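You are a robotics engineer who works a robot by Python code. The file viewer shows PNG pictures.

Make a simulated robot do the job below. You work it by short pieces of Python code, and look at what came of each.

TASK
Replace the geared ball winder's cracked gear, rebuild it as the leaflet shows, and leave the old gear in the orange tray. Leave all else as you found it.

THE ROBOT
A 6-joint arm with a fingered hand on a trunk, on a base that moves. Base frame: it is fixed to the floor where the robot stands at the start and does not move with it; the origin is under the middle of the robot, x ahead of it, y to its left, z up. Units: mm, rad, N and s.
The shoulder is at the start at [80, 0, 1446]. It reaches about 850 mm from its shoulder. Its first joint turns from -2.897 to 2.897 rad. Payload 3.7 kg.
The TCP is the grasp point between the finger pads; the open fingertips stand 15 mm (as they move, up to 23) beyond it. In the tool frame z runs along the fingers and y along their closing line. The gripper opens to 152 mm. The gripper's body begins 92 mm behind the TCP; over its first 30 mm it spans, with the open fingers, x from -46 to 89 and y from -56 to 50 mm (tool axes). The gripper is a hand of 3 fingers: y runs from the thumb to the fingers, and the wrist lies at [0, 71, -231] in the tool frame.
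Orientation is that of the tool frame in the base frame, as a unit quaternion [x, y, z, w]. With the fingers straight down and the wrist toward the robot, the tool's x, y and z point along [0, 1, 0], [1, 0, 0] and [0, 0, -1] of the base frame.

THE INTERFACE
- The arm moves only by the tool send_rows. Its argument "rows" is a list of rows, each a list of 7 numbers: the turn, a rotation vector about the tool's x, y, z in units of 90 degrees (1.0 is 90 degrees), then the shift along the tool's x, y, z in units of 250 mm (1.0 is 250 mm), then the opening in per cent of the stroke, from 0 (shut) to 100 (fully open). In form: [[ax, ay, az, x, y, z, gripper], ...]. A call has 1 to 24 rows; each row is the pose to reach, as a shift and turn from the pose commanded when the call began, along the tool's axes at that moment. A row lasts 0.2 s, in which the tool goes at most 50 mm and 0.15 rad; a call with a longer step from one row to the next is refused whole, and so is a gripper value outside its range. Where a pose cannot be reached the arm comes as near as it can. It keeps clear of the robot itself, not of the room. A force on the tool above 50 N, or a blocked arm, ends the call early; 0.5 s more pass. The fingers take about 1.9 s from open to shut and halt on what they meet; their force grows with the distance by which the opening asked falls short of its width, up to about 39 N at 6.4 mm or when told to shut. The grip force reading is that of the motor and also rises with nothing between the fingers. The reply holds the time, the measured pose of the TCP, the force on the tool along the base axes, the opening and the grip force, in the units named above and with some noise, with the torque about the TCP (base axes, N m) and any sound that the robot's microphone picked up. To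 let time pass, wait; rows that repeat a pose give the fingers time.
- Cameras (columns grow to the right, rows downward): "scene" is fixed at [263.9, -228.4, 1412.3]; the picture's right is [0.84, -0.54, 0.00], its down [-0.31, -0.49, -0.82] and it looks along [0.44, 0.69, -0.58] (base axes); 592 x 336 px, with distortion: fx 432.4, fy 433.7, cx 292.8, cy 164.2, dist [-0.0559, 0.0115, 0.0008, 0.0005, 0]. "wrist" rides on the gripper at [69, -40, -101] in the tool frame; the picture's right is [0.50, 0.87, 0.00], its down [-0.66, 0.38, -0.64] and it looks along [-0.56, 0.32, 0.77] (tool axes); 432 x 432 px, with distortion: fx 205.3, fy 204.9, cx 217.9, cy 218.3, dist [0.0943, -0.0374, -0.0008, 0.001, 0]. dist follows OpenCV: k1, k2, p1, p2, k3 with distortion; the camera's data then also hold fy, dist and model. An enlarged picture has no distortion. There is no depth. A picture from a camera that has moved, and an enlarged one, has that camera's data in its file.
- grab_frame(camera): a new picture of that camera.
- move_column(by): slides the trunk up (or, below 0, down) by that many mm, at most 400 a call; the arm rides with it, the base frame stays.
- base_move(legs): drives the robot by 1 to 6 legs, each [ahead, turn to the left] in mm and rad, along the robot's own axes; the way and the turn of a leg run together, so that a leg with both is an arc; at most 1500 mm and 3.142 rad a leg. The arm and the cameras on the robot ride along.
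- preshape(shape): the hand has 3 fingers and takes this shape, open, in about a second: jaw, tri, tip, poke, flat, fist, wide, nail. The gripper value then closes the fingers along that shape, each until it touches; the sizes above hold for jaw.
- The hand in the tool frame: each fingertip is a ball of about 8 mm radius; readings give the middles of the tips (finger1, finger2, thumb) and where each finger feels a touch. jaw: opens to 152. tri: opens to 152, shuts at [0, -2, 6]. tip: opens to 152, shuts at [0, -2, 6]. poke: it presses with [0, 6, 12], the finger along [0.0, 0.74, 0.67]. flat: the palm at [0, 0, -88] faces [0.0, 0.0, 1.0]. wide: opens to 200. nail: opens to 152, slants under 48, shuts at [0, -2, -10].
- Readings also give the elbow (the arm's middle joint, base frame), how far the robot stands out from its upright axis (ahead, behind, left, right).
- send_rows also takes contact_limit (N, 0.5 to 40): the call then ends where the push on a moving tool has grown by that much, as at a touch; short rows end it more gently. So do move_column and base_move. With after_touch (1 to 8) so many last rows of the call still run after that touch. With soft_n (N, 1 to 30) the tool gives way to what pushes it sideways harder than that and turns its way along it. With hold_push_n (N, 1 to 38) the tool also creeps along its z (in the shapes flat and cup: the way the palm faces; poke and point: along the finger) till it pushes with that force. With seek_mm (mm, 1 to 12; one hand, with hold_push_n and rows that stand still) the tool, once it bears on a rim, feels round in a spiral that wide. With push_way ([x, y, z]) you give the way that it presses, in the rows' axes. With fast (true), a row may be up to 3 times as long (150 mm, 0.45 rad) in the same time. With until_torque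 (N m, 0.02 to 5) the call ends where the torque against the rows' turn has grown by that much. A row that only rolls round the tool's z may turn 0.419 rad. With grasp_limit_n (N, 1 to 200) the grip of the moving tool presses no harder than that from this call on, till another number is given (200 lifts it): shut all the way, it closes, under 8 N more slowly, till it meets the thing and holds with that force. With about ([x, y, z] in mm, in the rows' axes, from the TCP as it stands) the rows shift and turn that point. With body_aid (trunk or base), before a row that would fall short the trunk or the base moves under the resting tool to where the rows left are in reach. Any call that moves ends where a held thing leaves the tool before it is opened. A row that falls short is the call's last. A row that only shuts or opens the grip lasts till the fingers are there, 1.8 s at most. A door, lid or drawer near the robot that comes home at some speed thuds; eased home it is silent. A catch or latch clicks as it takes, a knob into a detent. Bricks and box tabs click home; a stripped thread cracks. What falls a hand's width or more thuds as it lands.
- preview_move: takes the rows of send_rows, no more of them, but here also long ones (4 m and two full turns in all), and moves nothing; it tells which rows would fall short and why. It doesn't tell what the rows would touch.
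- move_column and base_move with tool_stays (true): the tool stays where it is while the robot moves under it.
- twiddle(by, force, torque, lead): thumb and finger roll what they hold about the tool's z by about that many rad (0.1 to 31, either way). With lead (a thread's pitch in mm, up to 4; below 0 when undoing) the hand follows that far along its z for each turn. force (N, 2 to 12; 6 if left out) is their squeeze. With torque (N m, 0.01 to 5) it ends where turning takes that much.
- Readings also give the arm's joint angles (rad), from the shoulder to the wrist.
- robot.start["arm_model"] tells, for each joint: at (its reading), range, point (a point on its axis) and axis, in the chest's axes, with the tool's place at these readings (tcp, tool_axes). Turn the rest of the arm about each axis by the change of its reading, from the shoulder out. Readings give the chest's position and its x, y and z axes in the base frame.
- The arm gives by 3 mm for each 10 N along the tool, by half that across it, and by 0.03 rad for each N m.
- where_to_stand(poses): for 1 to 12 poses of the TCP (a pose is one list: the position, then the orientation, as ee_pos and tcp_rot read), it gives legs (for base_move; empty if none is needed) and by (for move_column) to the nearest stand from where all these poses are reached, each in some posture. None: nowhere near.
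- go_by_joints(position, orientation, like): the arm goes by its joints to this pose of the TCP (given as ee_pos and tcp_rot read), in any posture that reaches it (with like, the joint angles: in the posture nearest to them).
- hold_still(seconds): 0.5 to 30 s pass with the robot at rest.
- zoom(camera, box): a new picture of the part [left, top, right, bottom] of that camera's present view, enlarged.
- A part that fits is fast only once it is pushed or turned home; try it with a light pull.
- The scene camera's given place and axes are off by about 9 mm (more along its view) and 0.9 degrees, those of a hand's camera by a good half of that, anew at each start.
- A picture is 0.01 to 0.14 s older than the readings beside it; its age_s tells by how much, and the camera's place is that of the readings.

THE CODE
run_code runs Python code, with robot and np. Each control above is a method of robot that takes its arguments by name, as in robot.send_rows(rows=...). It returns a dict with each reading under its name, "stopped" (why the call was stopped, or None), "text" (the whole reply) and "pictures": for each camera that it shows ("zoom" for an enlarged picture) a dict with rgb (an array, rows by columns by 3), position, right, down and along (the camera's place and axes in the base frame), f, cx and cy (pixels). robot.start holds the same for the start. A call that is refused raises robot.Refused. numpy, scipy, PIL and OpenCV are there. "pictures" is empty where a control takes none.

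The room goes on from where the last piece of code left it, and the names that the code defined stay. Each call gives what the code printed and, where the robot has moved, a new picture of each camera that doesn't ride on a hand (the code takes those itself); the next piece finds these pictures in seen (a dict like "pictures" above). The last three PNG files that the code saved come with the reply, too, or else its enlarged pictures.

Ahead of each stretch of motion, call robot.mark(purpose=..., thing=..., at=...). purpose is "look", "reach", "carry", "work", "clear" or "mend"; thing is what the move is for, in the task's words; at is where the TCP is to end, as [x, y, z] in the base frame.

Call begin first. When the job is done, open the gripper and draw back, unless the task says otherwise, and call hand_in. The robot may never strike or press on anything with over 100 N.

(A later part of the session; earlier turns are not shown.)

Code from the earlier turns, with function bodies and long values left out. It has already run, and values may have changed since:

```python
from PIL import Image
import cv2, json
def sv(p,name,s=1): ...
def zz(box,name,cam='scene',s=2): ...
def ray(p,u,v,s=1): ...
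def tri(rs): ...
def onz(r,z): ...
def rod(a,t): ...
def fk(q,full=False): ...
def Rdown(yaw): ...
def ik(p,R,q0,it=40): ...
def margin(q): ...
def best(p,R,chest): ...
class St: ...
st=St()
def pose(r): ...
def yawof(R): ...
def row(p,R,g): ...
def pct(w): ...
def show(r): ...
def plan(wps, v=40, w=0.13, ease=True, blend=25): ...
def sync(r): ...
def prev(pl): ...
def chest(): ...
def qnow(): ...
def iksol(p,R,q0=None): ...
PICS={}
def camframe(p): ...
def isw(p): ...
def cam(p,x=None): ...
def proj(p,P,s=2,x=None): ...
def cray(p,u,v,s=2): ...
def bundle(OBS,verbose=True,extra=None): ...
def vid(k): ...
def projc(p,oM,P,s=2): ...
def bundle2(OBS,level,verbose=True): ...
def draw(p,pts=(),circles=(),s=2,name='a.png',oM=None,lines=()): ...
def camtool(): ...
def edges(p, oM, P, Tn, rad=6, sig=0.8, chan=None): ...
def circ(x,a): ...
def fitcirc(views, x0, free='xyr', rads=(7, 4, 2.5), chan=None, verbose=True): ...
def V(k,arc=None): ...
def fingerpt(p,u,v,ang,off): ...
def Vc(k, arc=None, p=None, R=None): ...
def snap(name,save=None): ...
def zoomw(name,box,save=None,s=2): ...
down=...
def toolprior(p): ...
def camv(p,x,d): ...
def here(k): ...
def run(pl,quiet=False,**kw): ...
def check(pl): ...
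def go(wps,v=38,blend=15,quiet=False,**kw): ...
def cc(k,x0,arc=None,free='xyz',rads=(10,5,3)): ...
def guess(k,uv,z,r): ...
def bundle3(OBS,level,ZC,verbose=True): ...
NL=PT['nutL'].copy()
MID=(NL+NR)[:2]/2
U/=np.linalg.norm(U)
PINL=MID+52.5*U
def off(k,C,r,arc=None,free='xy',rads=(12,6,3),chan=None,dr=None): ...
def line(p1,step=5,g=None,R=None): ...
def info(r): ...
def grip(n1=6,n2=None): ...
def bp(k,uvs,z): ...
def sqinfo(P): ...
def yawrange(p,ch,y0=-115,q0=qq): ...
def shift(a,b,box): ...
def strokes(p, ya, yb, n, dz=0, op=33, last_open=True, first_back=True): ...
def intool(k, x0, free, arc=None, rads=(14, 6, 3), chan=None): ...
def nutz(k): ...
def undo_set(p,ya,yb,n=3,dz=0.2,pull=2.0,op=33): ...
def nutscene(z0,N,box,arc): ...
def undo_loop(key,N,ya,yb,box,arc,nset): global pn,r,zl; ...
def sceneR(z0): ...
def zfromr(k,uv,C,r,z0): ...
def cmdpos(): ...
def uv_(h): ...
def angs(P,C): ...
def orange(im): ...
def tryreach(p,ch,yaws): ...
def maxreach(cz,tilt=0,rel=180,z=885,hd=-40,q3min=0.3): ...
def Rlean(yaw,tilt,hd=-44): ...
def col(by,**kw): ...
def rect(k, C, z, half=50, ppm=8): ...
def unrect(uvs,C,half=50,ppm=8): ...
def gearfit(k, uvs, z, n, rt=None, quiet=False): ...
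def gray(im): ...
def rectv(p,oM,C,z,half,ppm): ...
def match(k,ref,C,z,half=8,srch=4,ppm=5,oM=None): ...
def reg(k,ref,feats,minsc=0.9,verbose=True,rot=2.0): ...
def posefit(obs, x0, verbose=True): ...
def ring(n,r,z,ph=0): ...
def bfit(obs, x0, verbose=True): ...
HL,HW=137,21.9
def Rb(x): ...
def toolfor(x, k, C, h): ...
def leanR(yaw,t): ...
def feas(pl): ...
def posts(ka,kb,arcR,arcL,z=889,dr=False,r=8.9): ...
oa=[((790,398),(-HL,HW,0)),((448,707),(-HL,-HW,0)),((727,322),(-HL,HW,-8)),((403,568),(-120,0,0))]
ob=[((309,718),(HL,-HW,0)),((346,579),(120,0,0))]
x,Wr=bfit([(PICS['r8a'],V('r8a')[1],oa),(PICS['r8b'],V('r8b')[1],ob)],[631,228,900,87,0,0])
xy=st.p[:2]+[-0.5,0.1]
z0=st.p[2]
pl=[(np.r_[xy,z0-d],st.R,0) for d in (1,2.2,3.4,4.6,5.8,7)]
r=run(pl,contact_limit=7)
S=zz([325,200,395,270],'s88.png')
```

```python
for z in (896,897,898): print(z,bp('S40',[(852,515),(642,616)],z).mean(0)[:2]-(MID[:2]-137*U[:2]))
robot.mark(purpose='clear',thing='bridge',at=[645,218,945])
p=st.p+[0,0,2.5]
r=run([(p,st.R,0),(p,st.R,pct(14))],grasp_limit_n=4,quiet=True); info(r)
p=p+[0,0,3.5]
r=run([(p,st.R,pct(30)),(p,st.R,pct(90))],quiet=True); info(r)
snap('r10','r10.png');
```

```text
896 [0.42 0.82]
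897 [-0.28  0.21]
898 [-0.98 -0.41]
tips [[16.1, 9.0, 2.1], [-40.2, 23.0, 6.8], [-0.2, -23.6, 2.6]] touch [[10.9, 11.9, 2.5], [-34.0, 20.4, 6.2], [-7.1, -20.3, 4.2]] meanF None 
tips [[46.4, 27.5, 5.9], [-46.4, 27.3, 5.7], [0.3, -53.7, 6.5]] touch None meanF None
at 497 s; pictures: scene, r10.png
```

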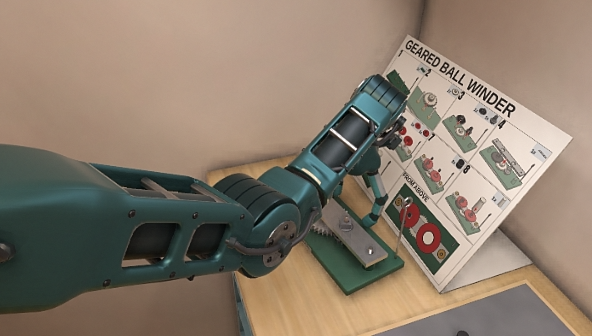

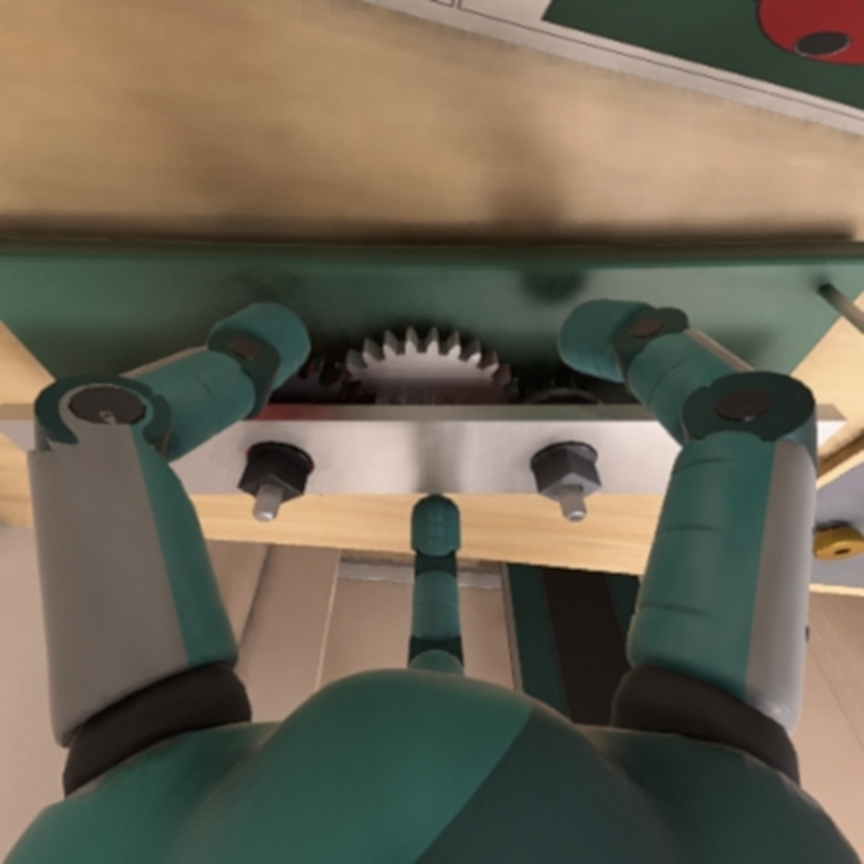

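```python
ks=['v27a','v28a','v35a','v36a','m11a','m12a','m13a','m14a']
ims=[]
for k in ks:
    im=cv2.resize(PICS[k]['rgb'],(324,324)).copy(); t,R=here(k)
    cv2.putText(im,'%s %.0f %.0f %.1f y%.0f'%(k,*t,yawof(R)),(3,14),0,0.45,(255,255,0),1); ims.append(im)
Image.fromarray(np.vstack([np.hstack(ims[i:i+4]) for i in range(0,8,4)])).save('a.png')
```

```text
at 497 s; pictures: a.png
```

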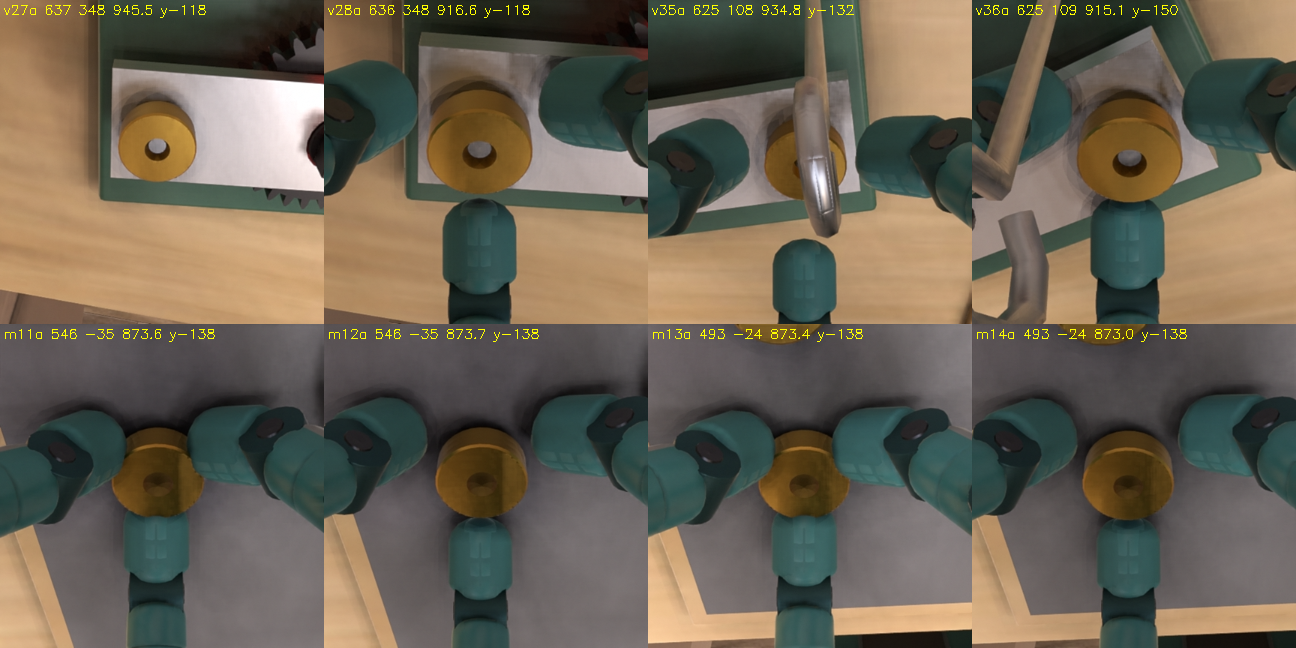

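```python
NUT1=np.array([546.3,-34.8])
r=go([(np.r_[st.p[:2],925],None,None),(np.r_[st.p[:2]+[-3,-2],948],leanR(-122,6),None)],v=25); 
snap('r11')
robot.mark(purpose='reach',thing='brass nut',at=[*NUT1,874])
wps=[([590,140,958],-127,pct(60)),([555,10,940],-136,pct(40)),(np.r_[NUT1,915],-138,pct(36)),(np.r_[NUT1,892],-138,pct(36))]
pl=plan(wps,v=38,blend=12); print(feas(pl))
r=run(check(pl)); info(r)
zoomw('n2a',[170,140,270,240],'n2a.png'); snap('n2','n2.png'); 
S=zz([280,155,390,275],'s89.png'); PICS['S41']=S
d=off('n2a',[*NUT1,870.1],13.1,dr='a.png')
```

```text
t 498.6 p [649.6 218.5 949.8] yaw -122.2 tilt [-5.93 -0.31] F [0.0, -0.9, -0.4] T [0.01, 0.0, 0.03] w 90.5 gf 0.1 stop: None
[0.39, 0.32, 0.26, 0.22, 0.19, 0.17, 0.16, 0.17, 0.21, 0.26]
t 501.1 p [547.9 -35.1 894. ] yaw -138.0 tilt [ 0.01 -0.26] F [-0.3, -0.5, 0.3] T [-0.01, 0.01, 0.0] w 37.4 gf 0.1 stop: None
tips [[20.6, 11.4, 4.7], [-19.3, 12.4, 4.9], [-0.5, -24.2, 5.5]] touch None meanF None 
circle [547.67 -35.95 870.1   13.1 ] n 66 med 0.66
tool [547.41 -34.94 893.64] offset [ 0.26 -1.02]
at 501 s; pictures: scene, n2.png, s89.png, a.png
```

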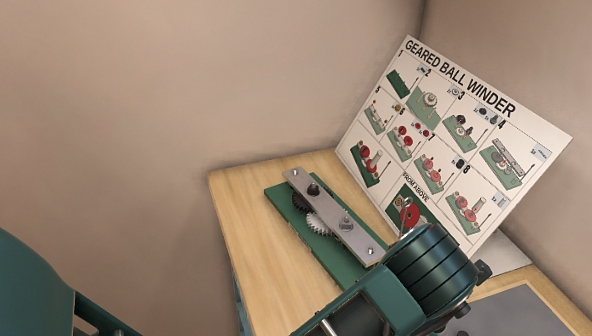

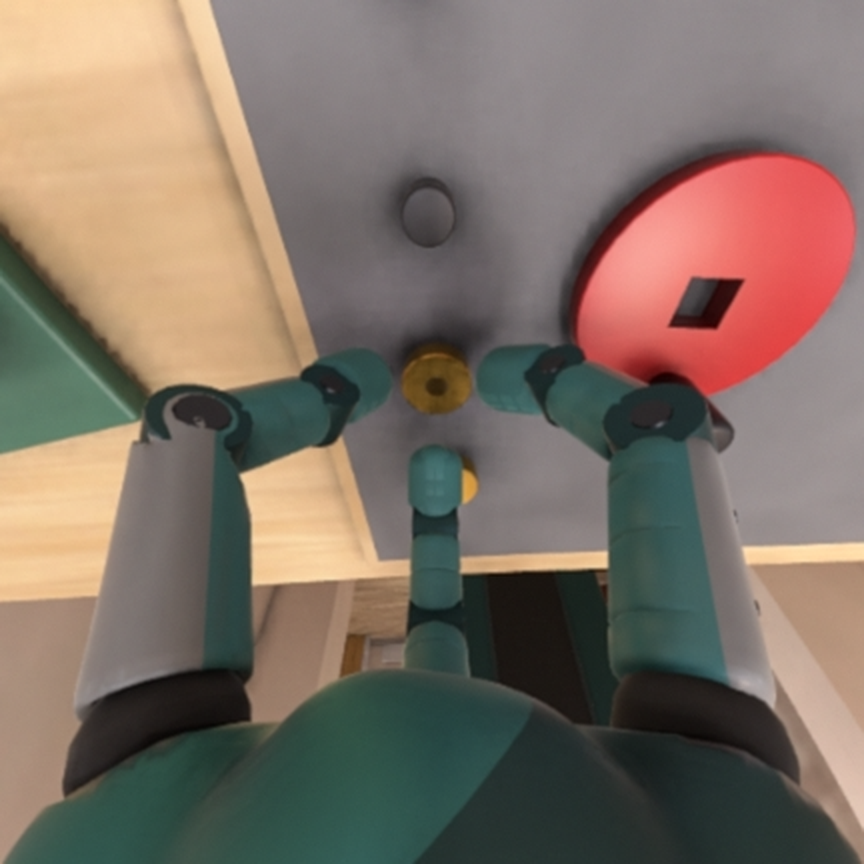

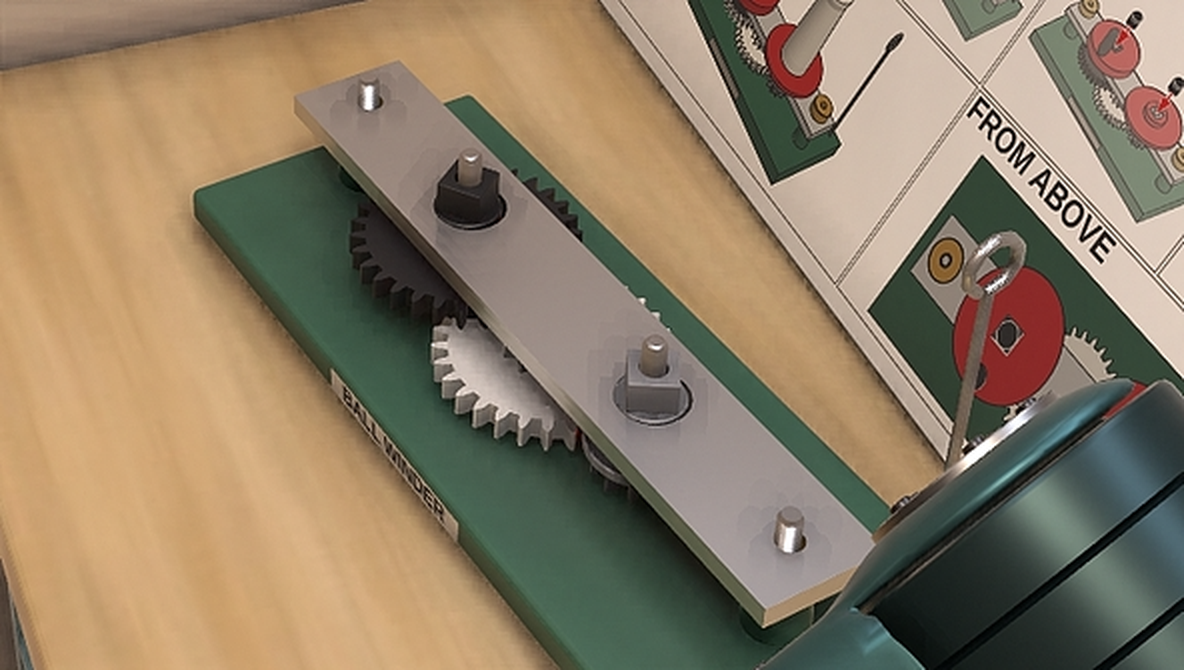

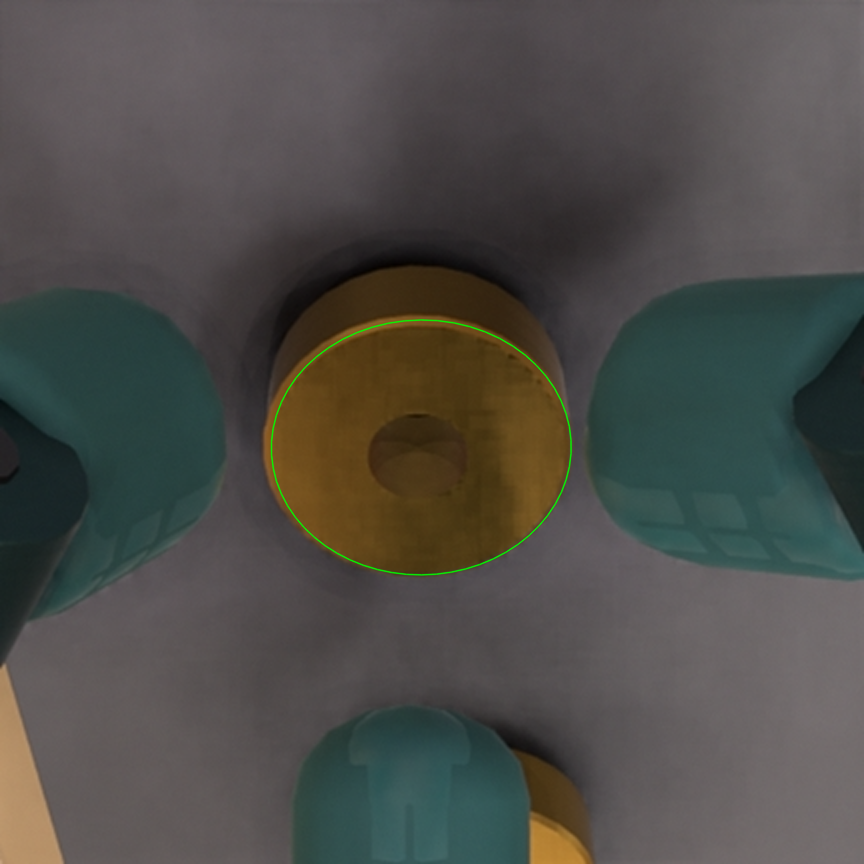

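```python
xy=st.p[:2]+[0.3,-0.7]
r=run(line(np.r_[xy,880],step=6),quiet=True)
r=down(873.0,step=2.5,limit=2.5); info(r); print(st.p)
r=run([(st.p,st.R,0)]*2,grasp_limit_n=6); info(r)
r=run([(st.p,st.R,0)]*2,grasp_limit_n=10); info(r)
zoomw('n3a',[170,150,270,250],'n3a.png'); print(here('n3a')[0], intool('n3a',[0,0,-4,13.2],'xyz',arc=[(-10,70),(110,190),(230,310)]))
```

```text
t 503.1 p [548.  -34.6 874.6] yaw -138.0 tilt [ 0.07 -0.41] F [0.1, -0.5, -0.3] T [0.0, 0.0, -0.03] w 35.1 gf 0.0 stop: None
tips [[23.7, 12.7, 6.3], [-22.3, 13.0, 6.7], [0.0, -25.5, 5.8]] touch None meanF None 
[546.6 -35.5 873. ]
t 504.3 p [548.1 -34.6 874.5] yaw -138.0 tilt [ 0.07 -0.41] F [-0.7, -0.4, -0.3] T [0.02, 0.03, -0.01] w 23.0 gf 6.0 stop: None
tips [[16.5, 9.9, 6.2], [-16.7, 8.6, 6.1], [0.0, -19.5, 6.4]] touch [[12.1, 5.8, 6.1], [-11.2, 7.1, 5.5], [0.5, -13.5, 6.5]] meanF [0.04, -0.12, 0.15] 
t 504.9 p [548.  -34.6 874.5] yaw -138.0 tilt [ 0.07 -0.41] F [-0.1, -0.2, -0.5] T [0.01, 0.03, 0.01] w 23.5 gf 9.9 stop: None
tips [[16.5, 8.3, 5.6], [-16.7, 8.6, 6.1], [-0.4, -19.0, 5.5]] touch [[11.9, 6.1, 5.8], [-10.9, 6.9, 5.5], [-0.4, -13.5, 4.8]] meanF [0.19, -0.16, -0.16] 
[547.32 -34.72 874.41] [ 0.93  0.92 -1.76 13.2 ]
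at 505 s; pictures: scene, n3a.png
```

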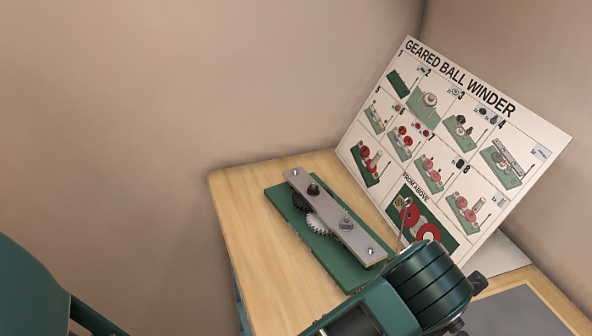

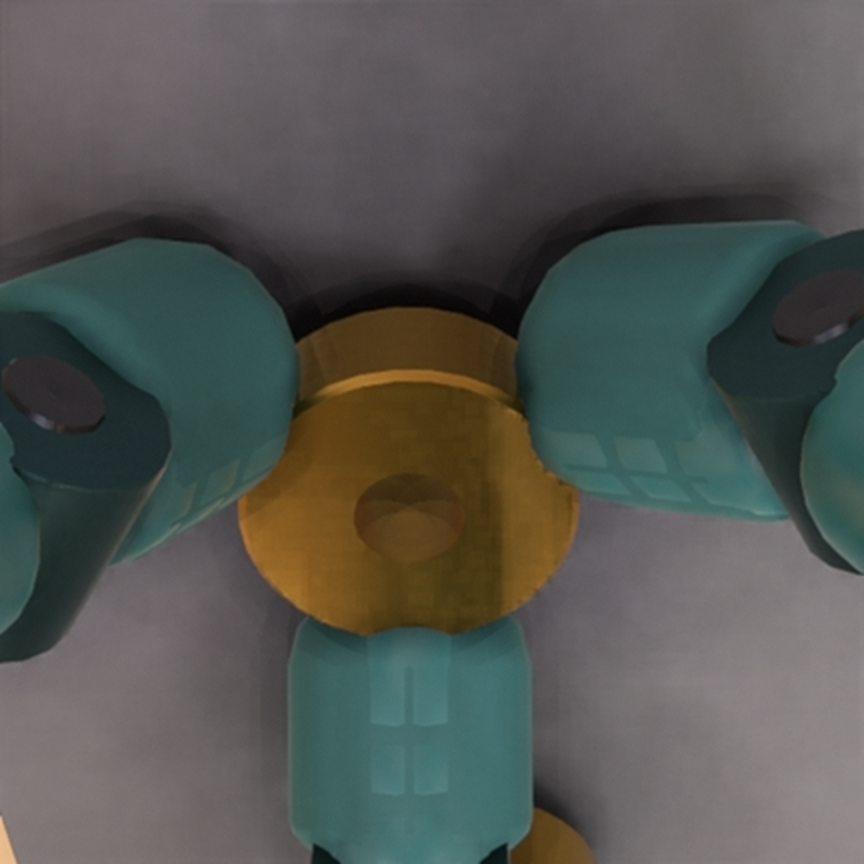

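```python
robot.mark(purpose='carry',thing='brass nut',at=[*NL[:2],920])
wps=[([547,-35,915],None,None),([580,130,955],-115,None),([622,320,957],-80,None),(np.r_[NL[:2],950],-74,None),(np.r_[NL[:2],934],-74,None)]
pl=plan(wps,v=36,blend=12); m=feas(pl); print(len(pl),m); assert min(m)>0.03
r=run(check(pl)); info(r)
zoomw('n4a',[160,130,280,250],'n4a.png'); snap('n4','n4.png'); print(here('n4')[0])
S=zz([272,148,322,198],'s90.png'); PICS['S42']=S
```

```text
14 [0.26, 0.18, 0.17, 0.16, 0.15, 0.15, 0.16, 0.18, 0.21, 0.24, 0.28, 0.33, 0.45, 0.51]
t 508.2 p [638.5 348.5 935.4] yaw -74.1 tilt [-0.08 -0.24] F [-0.5, 0.6, -1.0] T [0.04, -0.02, -0.02] w 22.7 gf 9.9 stop: None
tips [[16.5, 8.3, 5.6], [-16.7, 8.6, 6.1], [-0.7, -19.4, 5.7]] touch [[11.8, 5.6, 5.5], [-11.4, 6.9, 5.6], [-0.4, -13.4, 5.8]] meanF None 
[638.23 348.43 935.35]
at 508 s; pictures: scene, n4a.png, n4.png, s90.png
```

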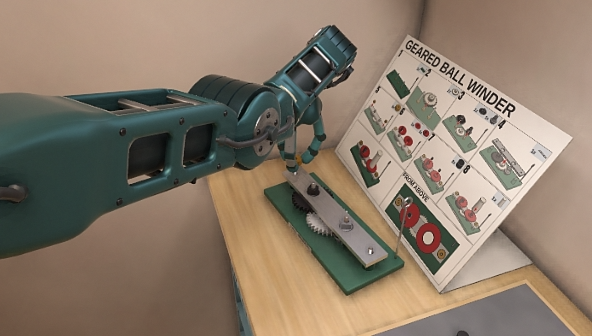

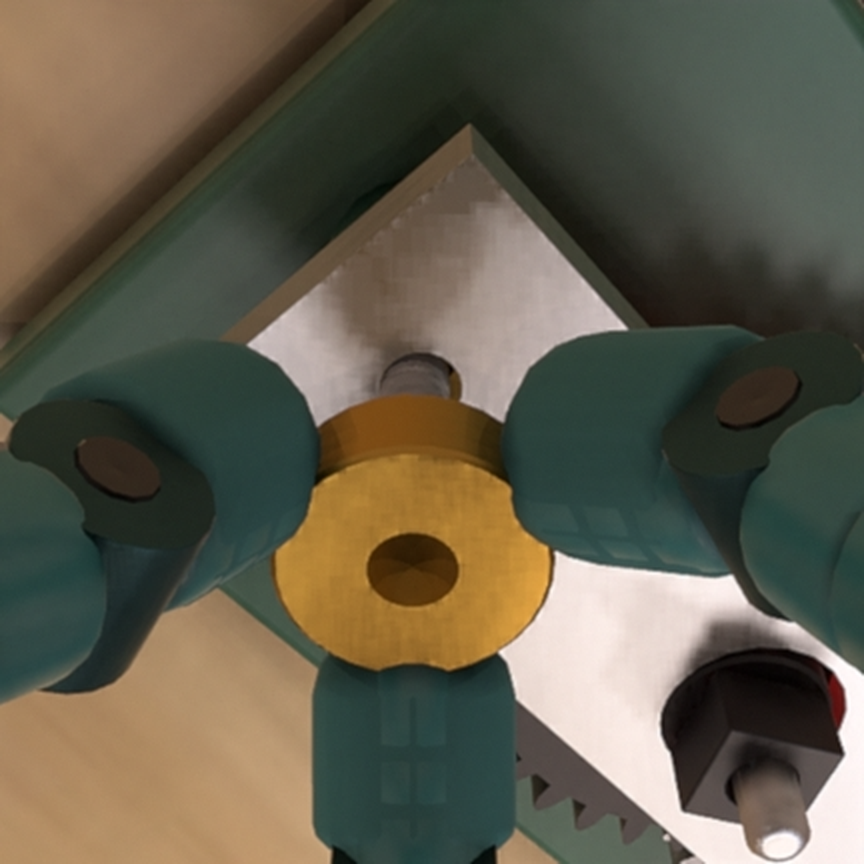

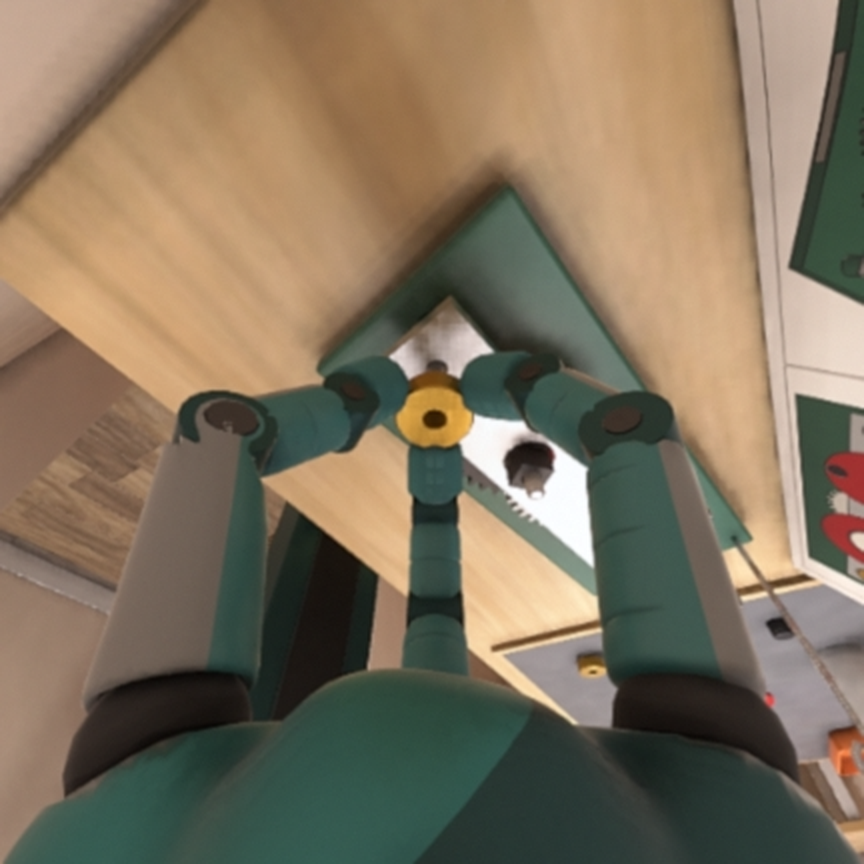

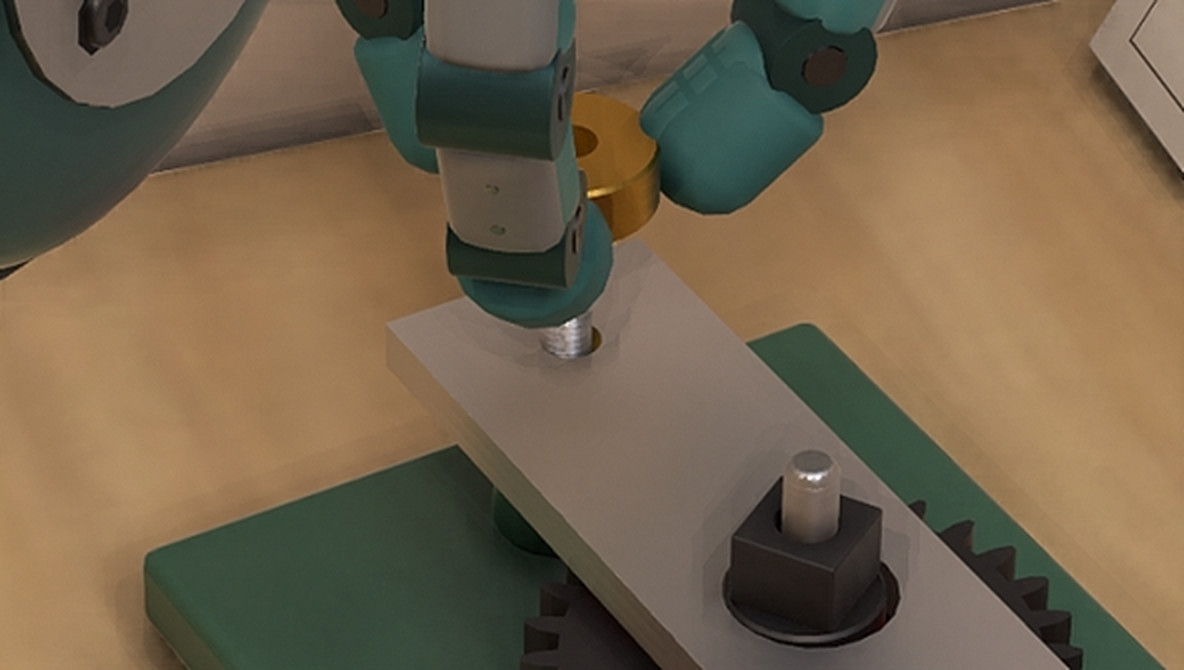

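```python
t=here('n4a')[0]
for dz in (-1,0,1):
    # dz: the tool is really this much higher than it reads
    sb=fitcirc([V('n4a',[(-10,130)])],[*bp('n4a',[(416,384)],897-dz)[0],4.0],'xy',rads=(3,2),verbose=False)
    nh=fitcirc([V('n4a')],[*t[:2],t[2]-4.3,4.1],'xy',rads=(8,4,2),verbose=False)
    pt=bp('n4a',[(781,843)],920.3-dz)[0]
    ns=fitcirc([V('S42',[(-115,-70),(10,60)])],[*NL[:2],t[2]+dz-4.3,13.2],'xy',rads=(8,4,2),verbose=False)
    print(dz,'nut-stud wrist',(nh-sb)[:2].round(2),'via pin',((nh[:2]-pt[:2])-(NL[:2]-PINL[:2])).round(2),'scene',(ns[:2]-NL[:2]).round(2),'nut-tool',(nh[:2]-t[:2]).round(2))
draw(PICS['S42'],circles=[(ns[:3],13.2),(ns[:3],4.1),(np.r_[NL[:2],897],4)],name='a.png'); draw(PICS['n4a'],circles=[(sb[:3],4),(nh[:3],4.1)],oM=V('n4a')[1],name='b.png')
```

```text
-1 nut-stud wrist [-1.44 -0.09] via pin [-1.02 -0.9 ] scene [2.33 2.63] nut-tool [-1.08 -0.28]
0 nut-stud wrist [-1.05  0.31] via pin [-0.51  0.15] scene [1.52 1.48] nut-tool [-1.08 -0.28]
1 nut-stud wrist [-0.66  0.71] via pin [0.01 1.2 ] scene [0.71 0.31] nut-tool [-1.08 -0.28]
at 508 s; pictures: a.png, b.png
```

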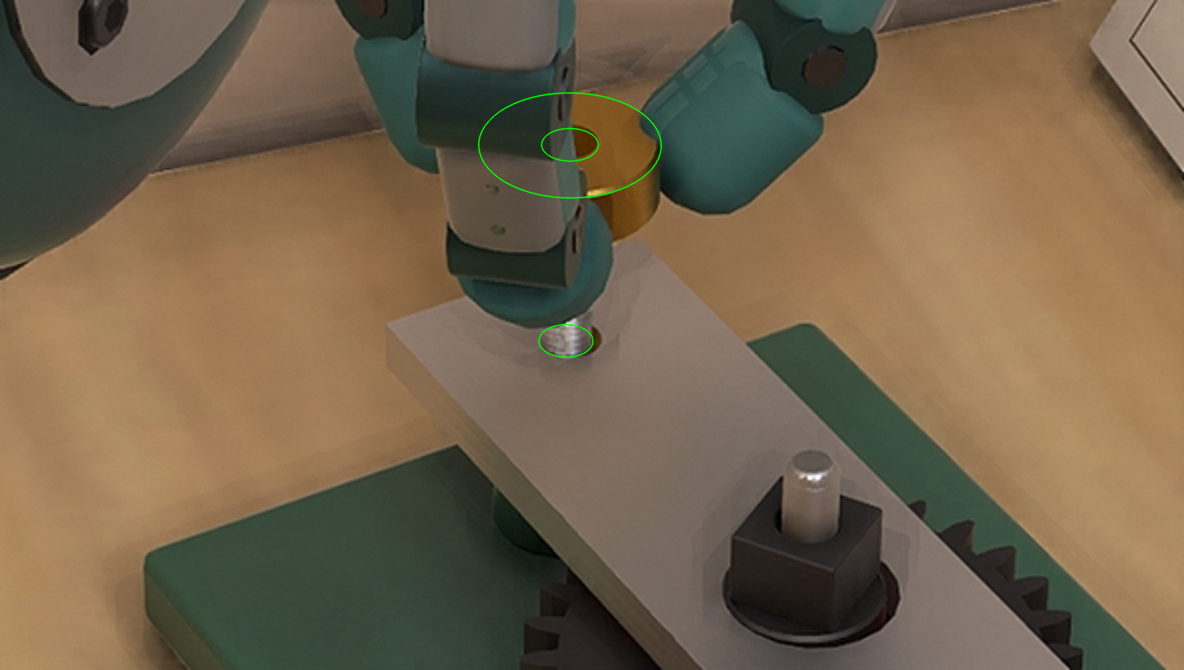

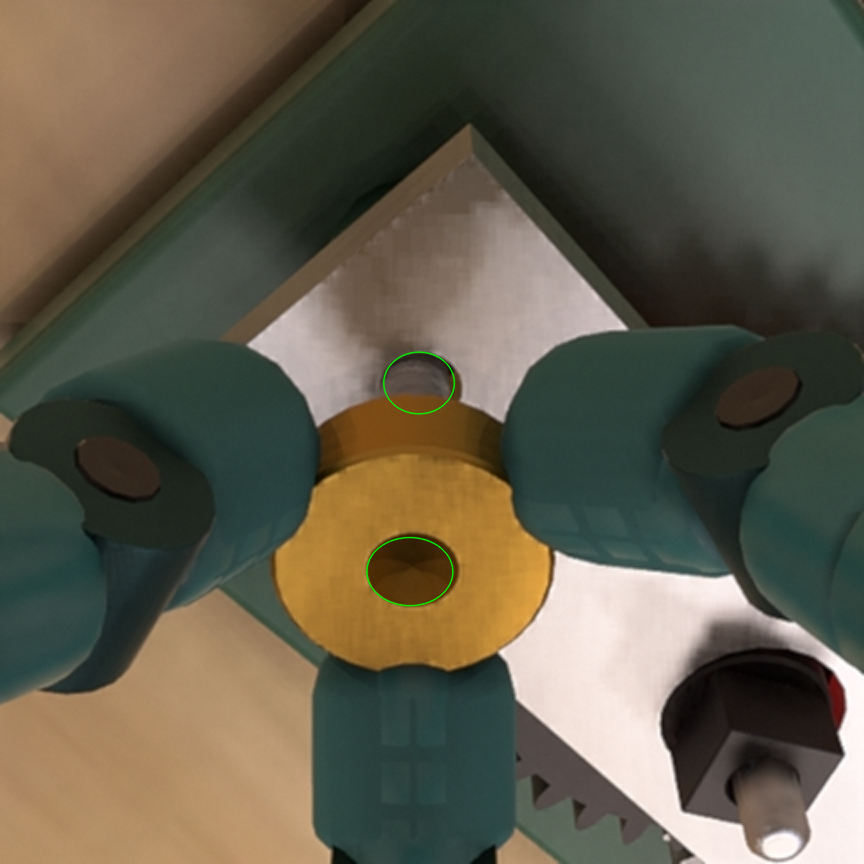

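```python
xy=st.p[:2]+[-0.5,-0.4]
pl=[(np.r_[xy,z],st.R,0) for z in (931,928,926,924,922,920,918,916)]
r=run(pl,contact_limit=3); info(r); print(st.p)
zoomw('n5a',[160,130,280,250],'n5a.png'); print(here('n5a')[0])
S=zz([272,148,322,198],'s91.png'); PICS['S43']=S
print(fitcirc([V('S43',[(-115,-70),(10,60)])],[*NL[:2],here('n5a')[0][2]-3.5,13.2],'z',rads=(8,4,2)))
```

```text
t 510.7 p [636.7 348.7 919. ] yaw -74.1 tilt [-0.08 -0.24] F [-0.5, -0.1, 0.6] T [-0.02, 0.01, -0.02] w 22.7 gf 9.5 stop: stopped in row 8: the force on the tool changed by as much as was asked; the commanded pose now lies on the row's line, as far along as the tool got
tips [[16.5, 8.3, 5.6], [-16.7, 8.6, 6.1], [-0.7, -19.4, 5.7]] touch [[12.0, 6.2, 6.1], [-10.6, 6.7, 6.3], [-0.8, -13.0, 5.3]] meanF None 
[636.14 348.08 919.  ]
[636.72 348.59 919.54]
circle [636.64 348.48 915.93  13.2 ] n 23 med 0.36
[636.64 348.48 915.93  13.2 ]
at 511 s; pictures: scene, n5a.png, s91.png
```

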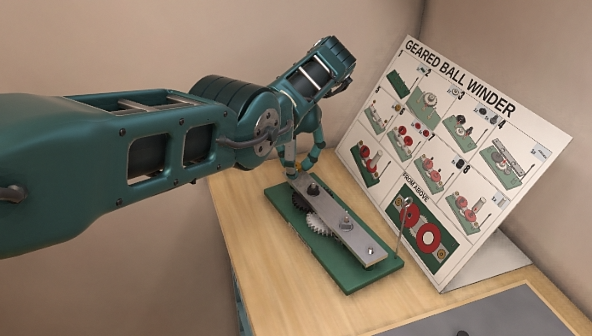

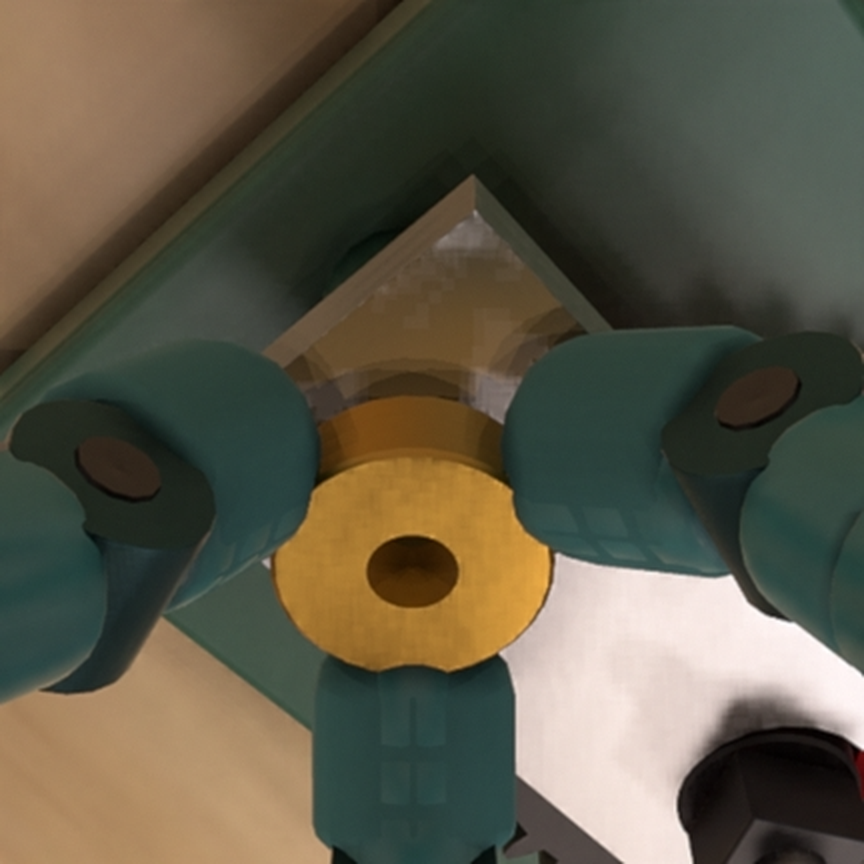

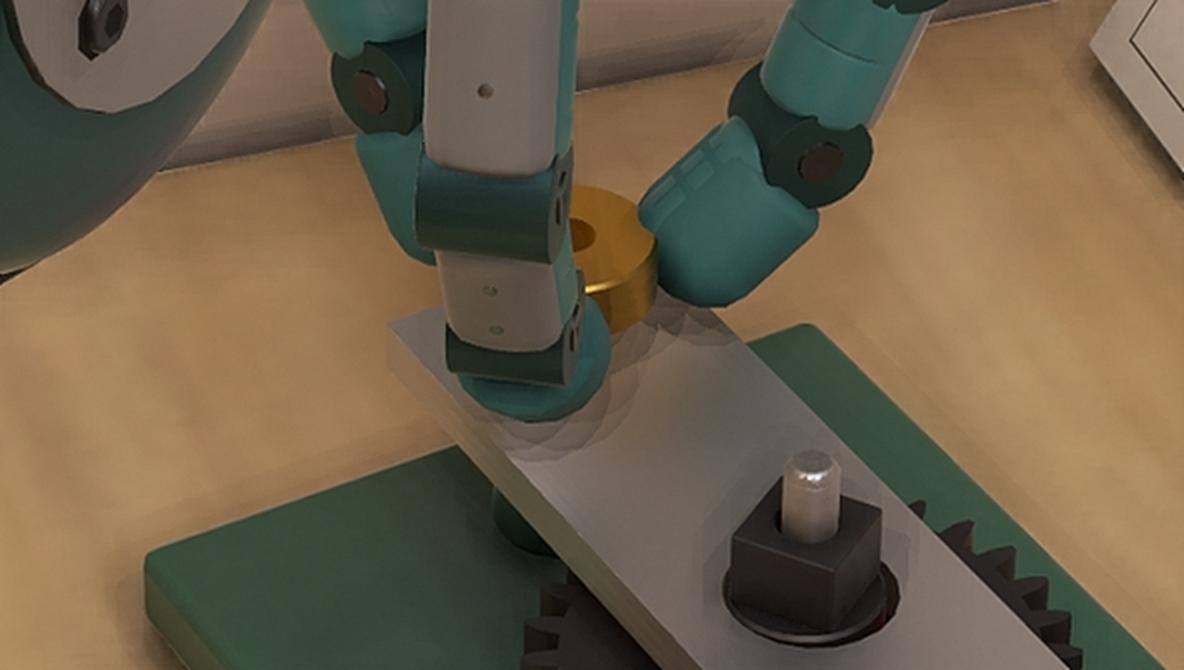

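```python
def tight_set(p,ya,yb,n=3,dz=0.195,press=0.7,op=33,m=3):
    # clockwise strokes; p is the neutral TCP place at the first grip; ends holding the nut
    pl=[];p=np.array(p,float);y=yawof(st.R);q=st.p.copy()
    for i in range(n):
        if abs(y-ya)>1.5:
            pl.append((q.copy(),Rdown(y),pct(op)))
            dq=p-q;dq*=min(1,0.68*m/max(np.linalg.norm(dq),1e-6))
            pl+=[(q+dq*(j+1)/m,Rdown(a),pct(op)) for j,a in enumerate(np.linspace(y,ya,m+1)[1:])]; q=q+dq
            pl.append((q.copy(),Rdown(ya),0))
        dn=dz+press
        pl+=[(q-[0,0,dn*(j+1)/m],Rdown(a),0) for j,a in enumerate(np.linspace(ya,yb,m+1)[1:])]
        q=q-[0,0,dn];p[2]-=dz;y=yb
    return pl,p
robot.mark(purpose='work',thing='brass nut',at=[*NL[:2],915])
PN=st.p+[0,0,-0.6]
pl,PN=tight_set(PN,-74,-130,3,press=1.0)
r=run(pl,grasp_limit_n=10); info(r); print(st.p,PN)
S=zz([272,148,322,198],'s92.png'); PICS['S44']=S
zoomw('n6a',[160,130,280,250],'n6a.png'); print(here('n6a')[0], nutscene(915.5,NL,[270,145,325,195],[(5,50)]))
```

```text
t 518.6 p [638.  347.6 917. ] yaw -130.5 tilt [ 0. -0.] F [-1.9, 0.2, 0.9] T [0.0, 0.01, 0.02] w 24.4 gf 10.0 stop: None
tips [[16.4, 9.7, 5.8], [-16.7, 8.6, 6.1], [0.3, -18.7, 5.5]] touch [[11.3, 6.9, 5.8], [-12.0, 5.8, 5.9], [1.2, -12.9, 5.0]] meanF None 
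[636.14 348.08 916.81] [636.14 348.08 917.81]
[637.42 347.79 917.16] 915.3287409801468
at 519 s; pictures: scene, s92.png, n6a.png
```

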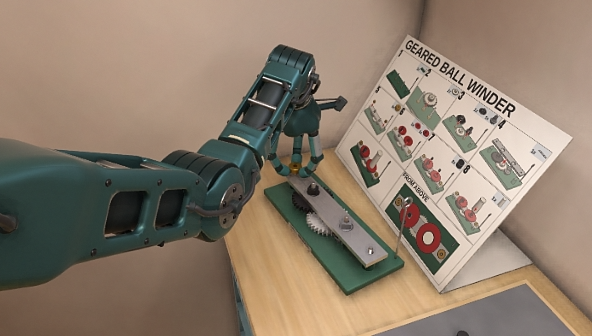

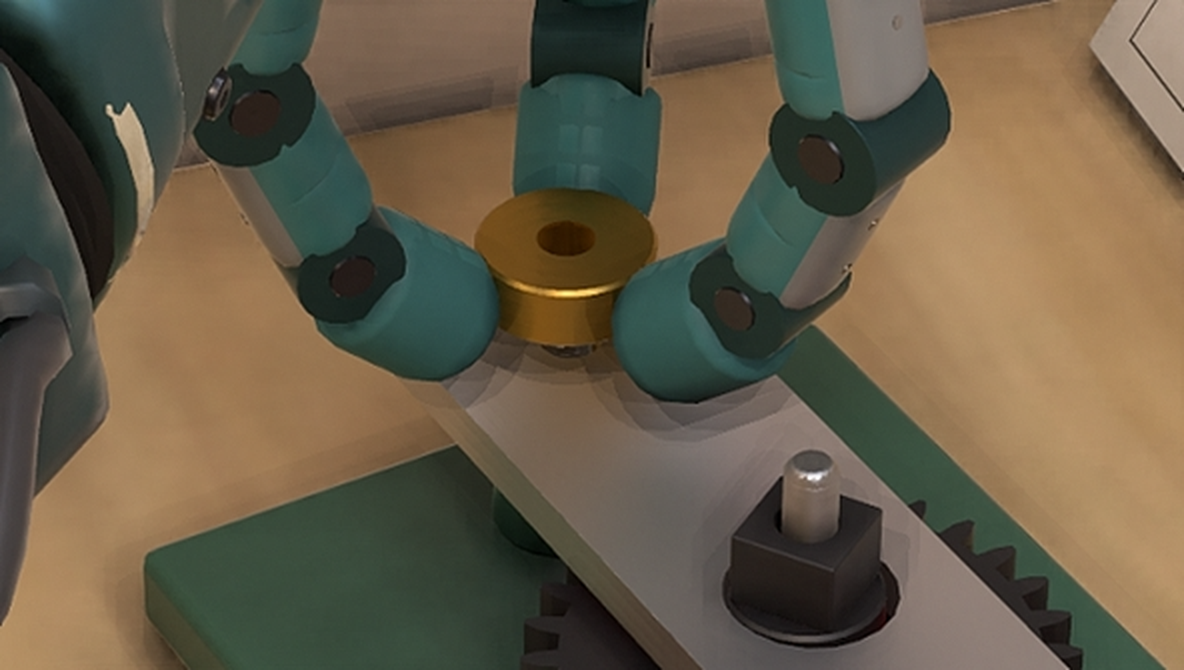

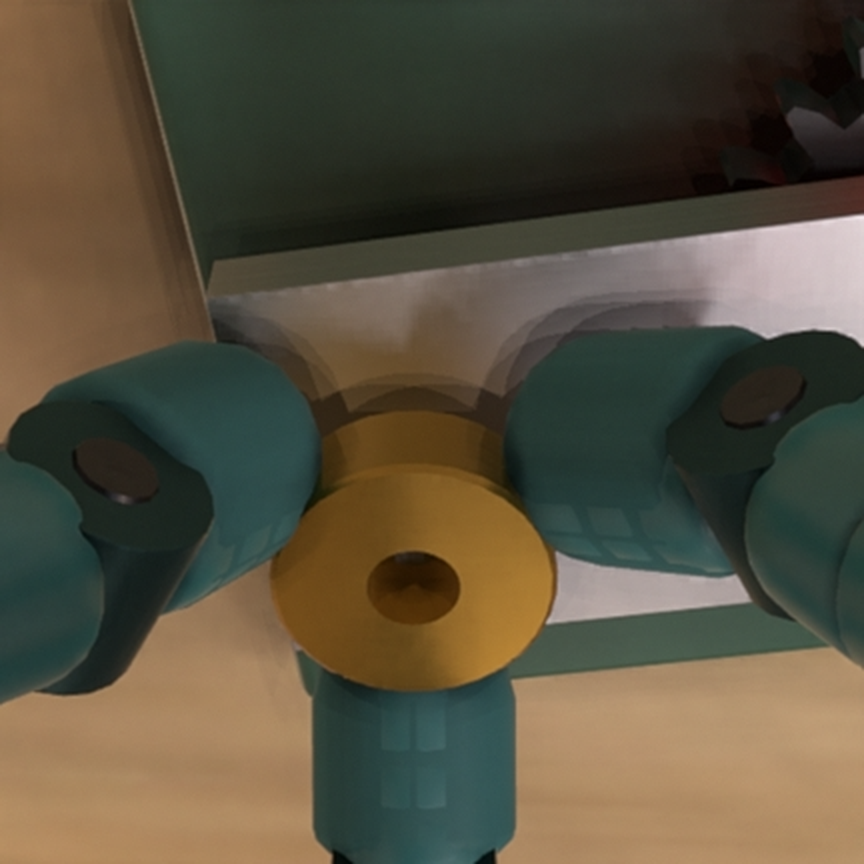

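```python
PN=np.array([635.8,348.2,917.4]); zn=915.3
for i in range(6):
    pl,PN=tight_set(PN,-73,-130,3,dz=0.13,press=0.35)
    r=run(pl,quiet=True,grasp_limit_n=10)
    z1=nutscene(zn-0.6,NL,[270,145,325,195],[(5,50)])
    print(i,r['ee_pos'],r['wrist_force'],r['ft_torque'],r['grip_width'],r['stopped'],'nut top %.2f'%z1, [l for l in r['text'].split('\n') if 'sound' in l or 'heard' in l])
    if r['stopped'] or z1>zn-0.25 or z1<911.9: zn=z1; break
    zn=z1
S=zz([272,148,322,198],'s93.png'); PICS['S45']=S
zoomw('n7a',[160,130,280,250],'n7a.png'); print(PN,st.p)
```

```text
0 [638.4, 348.6, 915.7] [1.3, -1.2, 0.5] [-0.04, -0.02, 0.06] 23.0 None nut top 914.79 []
1 [637.9, 348.9, 915.7] [3.4, 0.9, 0.9] [0.04, -0.06, 0.0] 21.2 None nut top 914.20 []
2 [638.2, 349.4, 915.8] [2.0, 3.7, -0.2] [0.01, -0.09, 0.04] 21.5 None nut top 913.63 []
3 [638.1, 348.9, 915.2] [1.5, 1.3, 0.6] [0.0, -0.02, 0.08] 21.1 None nut top 913.02 []
4 [637.5, 348.3, 914.4] [1.5, -0.7, -0.8] [0.01, -0.04, 0.03] 23.9 None nut top 912.44 []
5 [637.6, 347.8, 914.0] [3.3, 1.1, -1.0] [0.02, 0.0, 0.04] 28.1 None nut top 911.92 []
[635.8  348.2  915.06] [635.8  348.2  914.71]
at 584 s; pictures: scene, s93.png, n7a.png
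```

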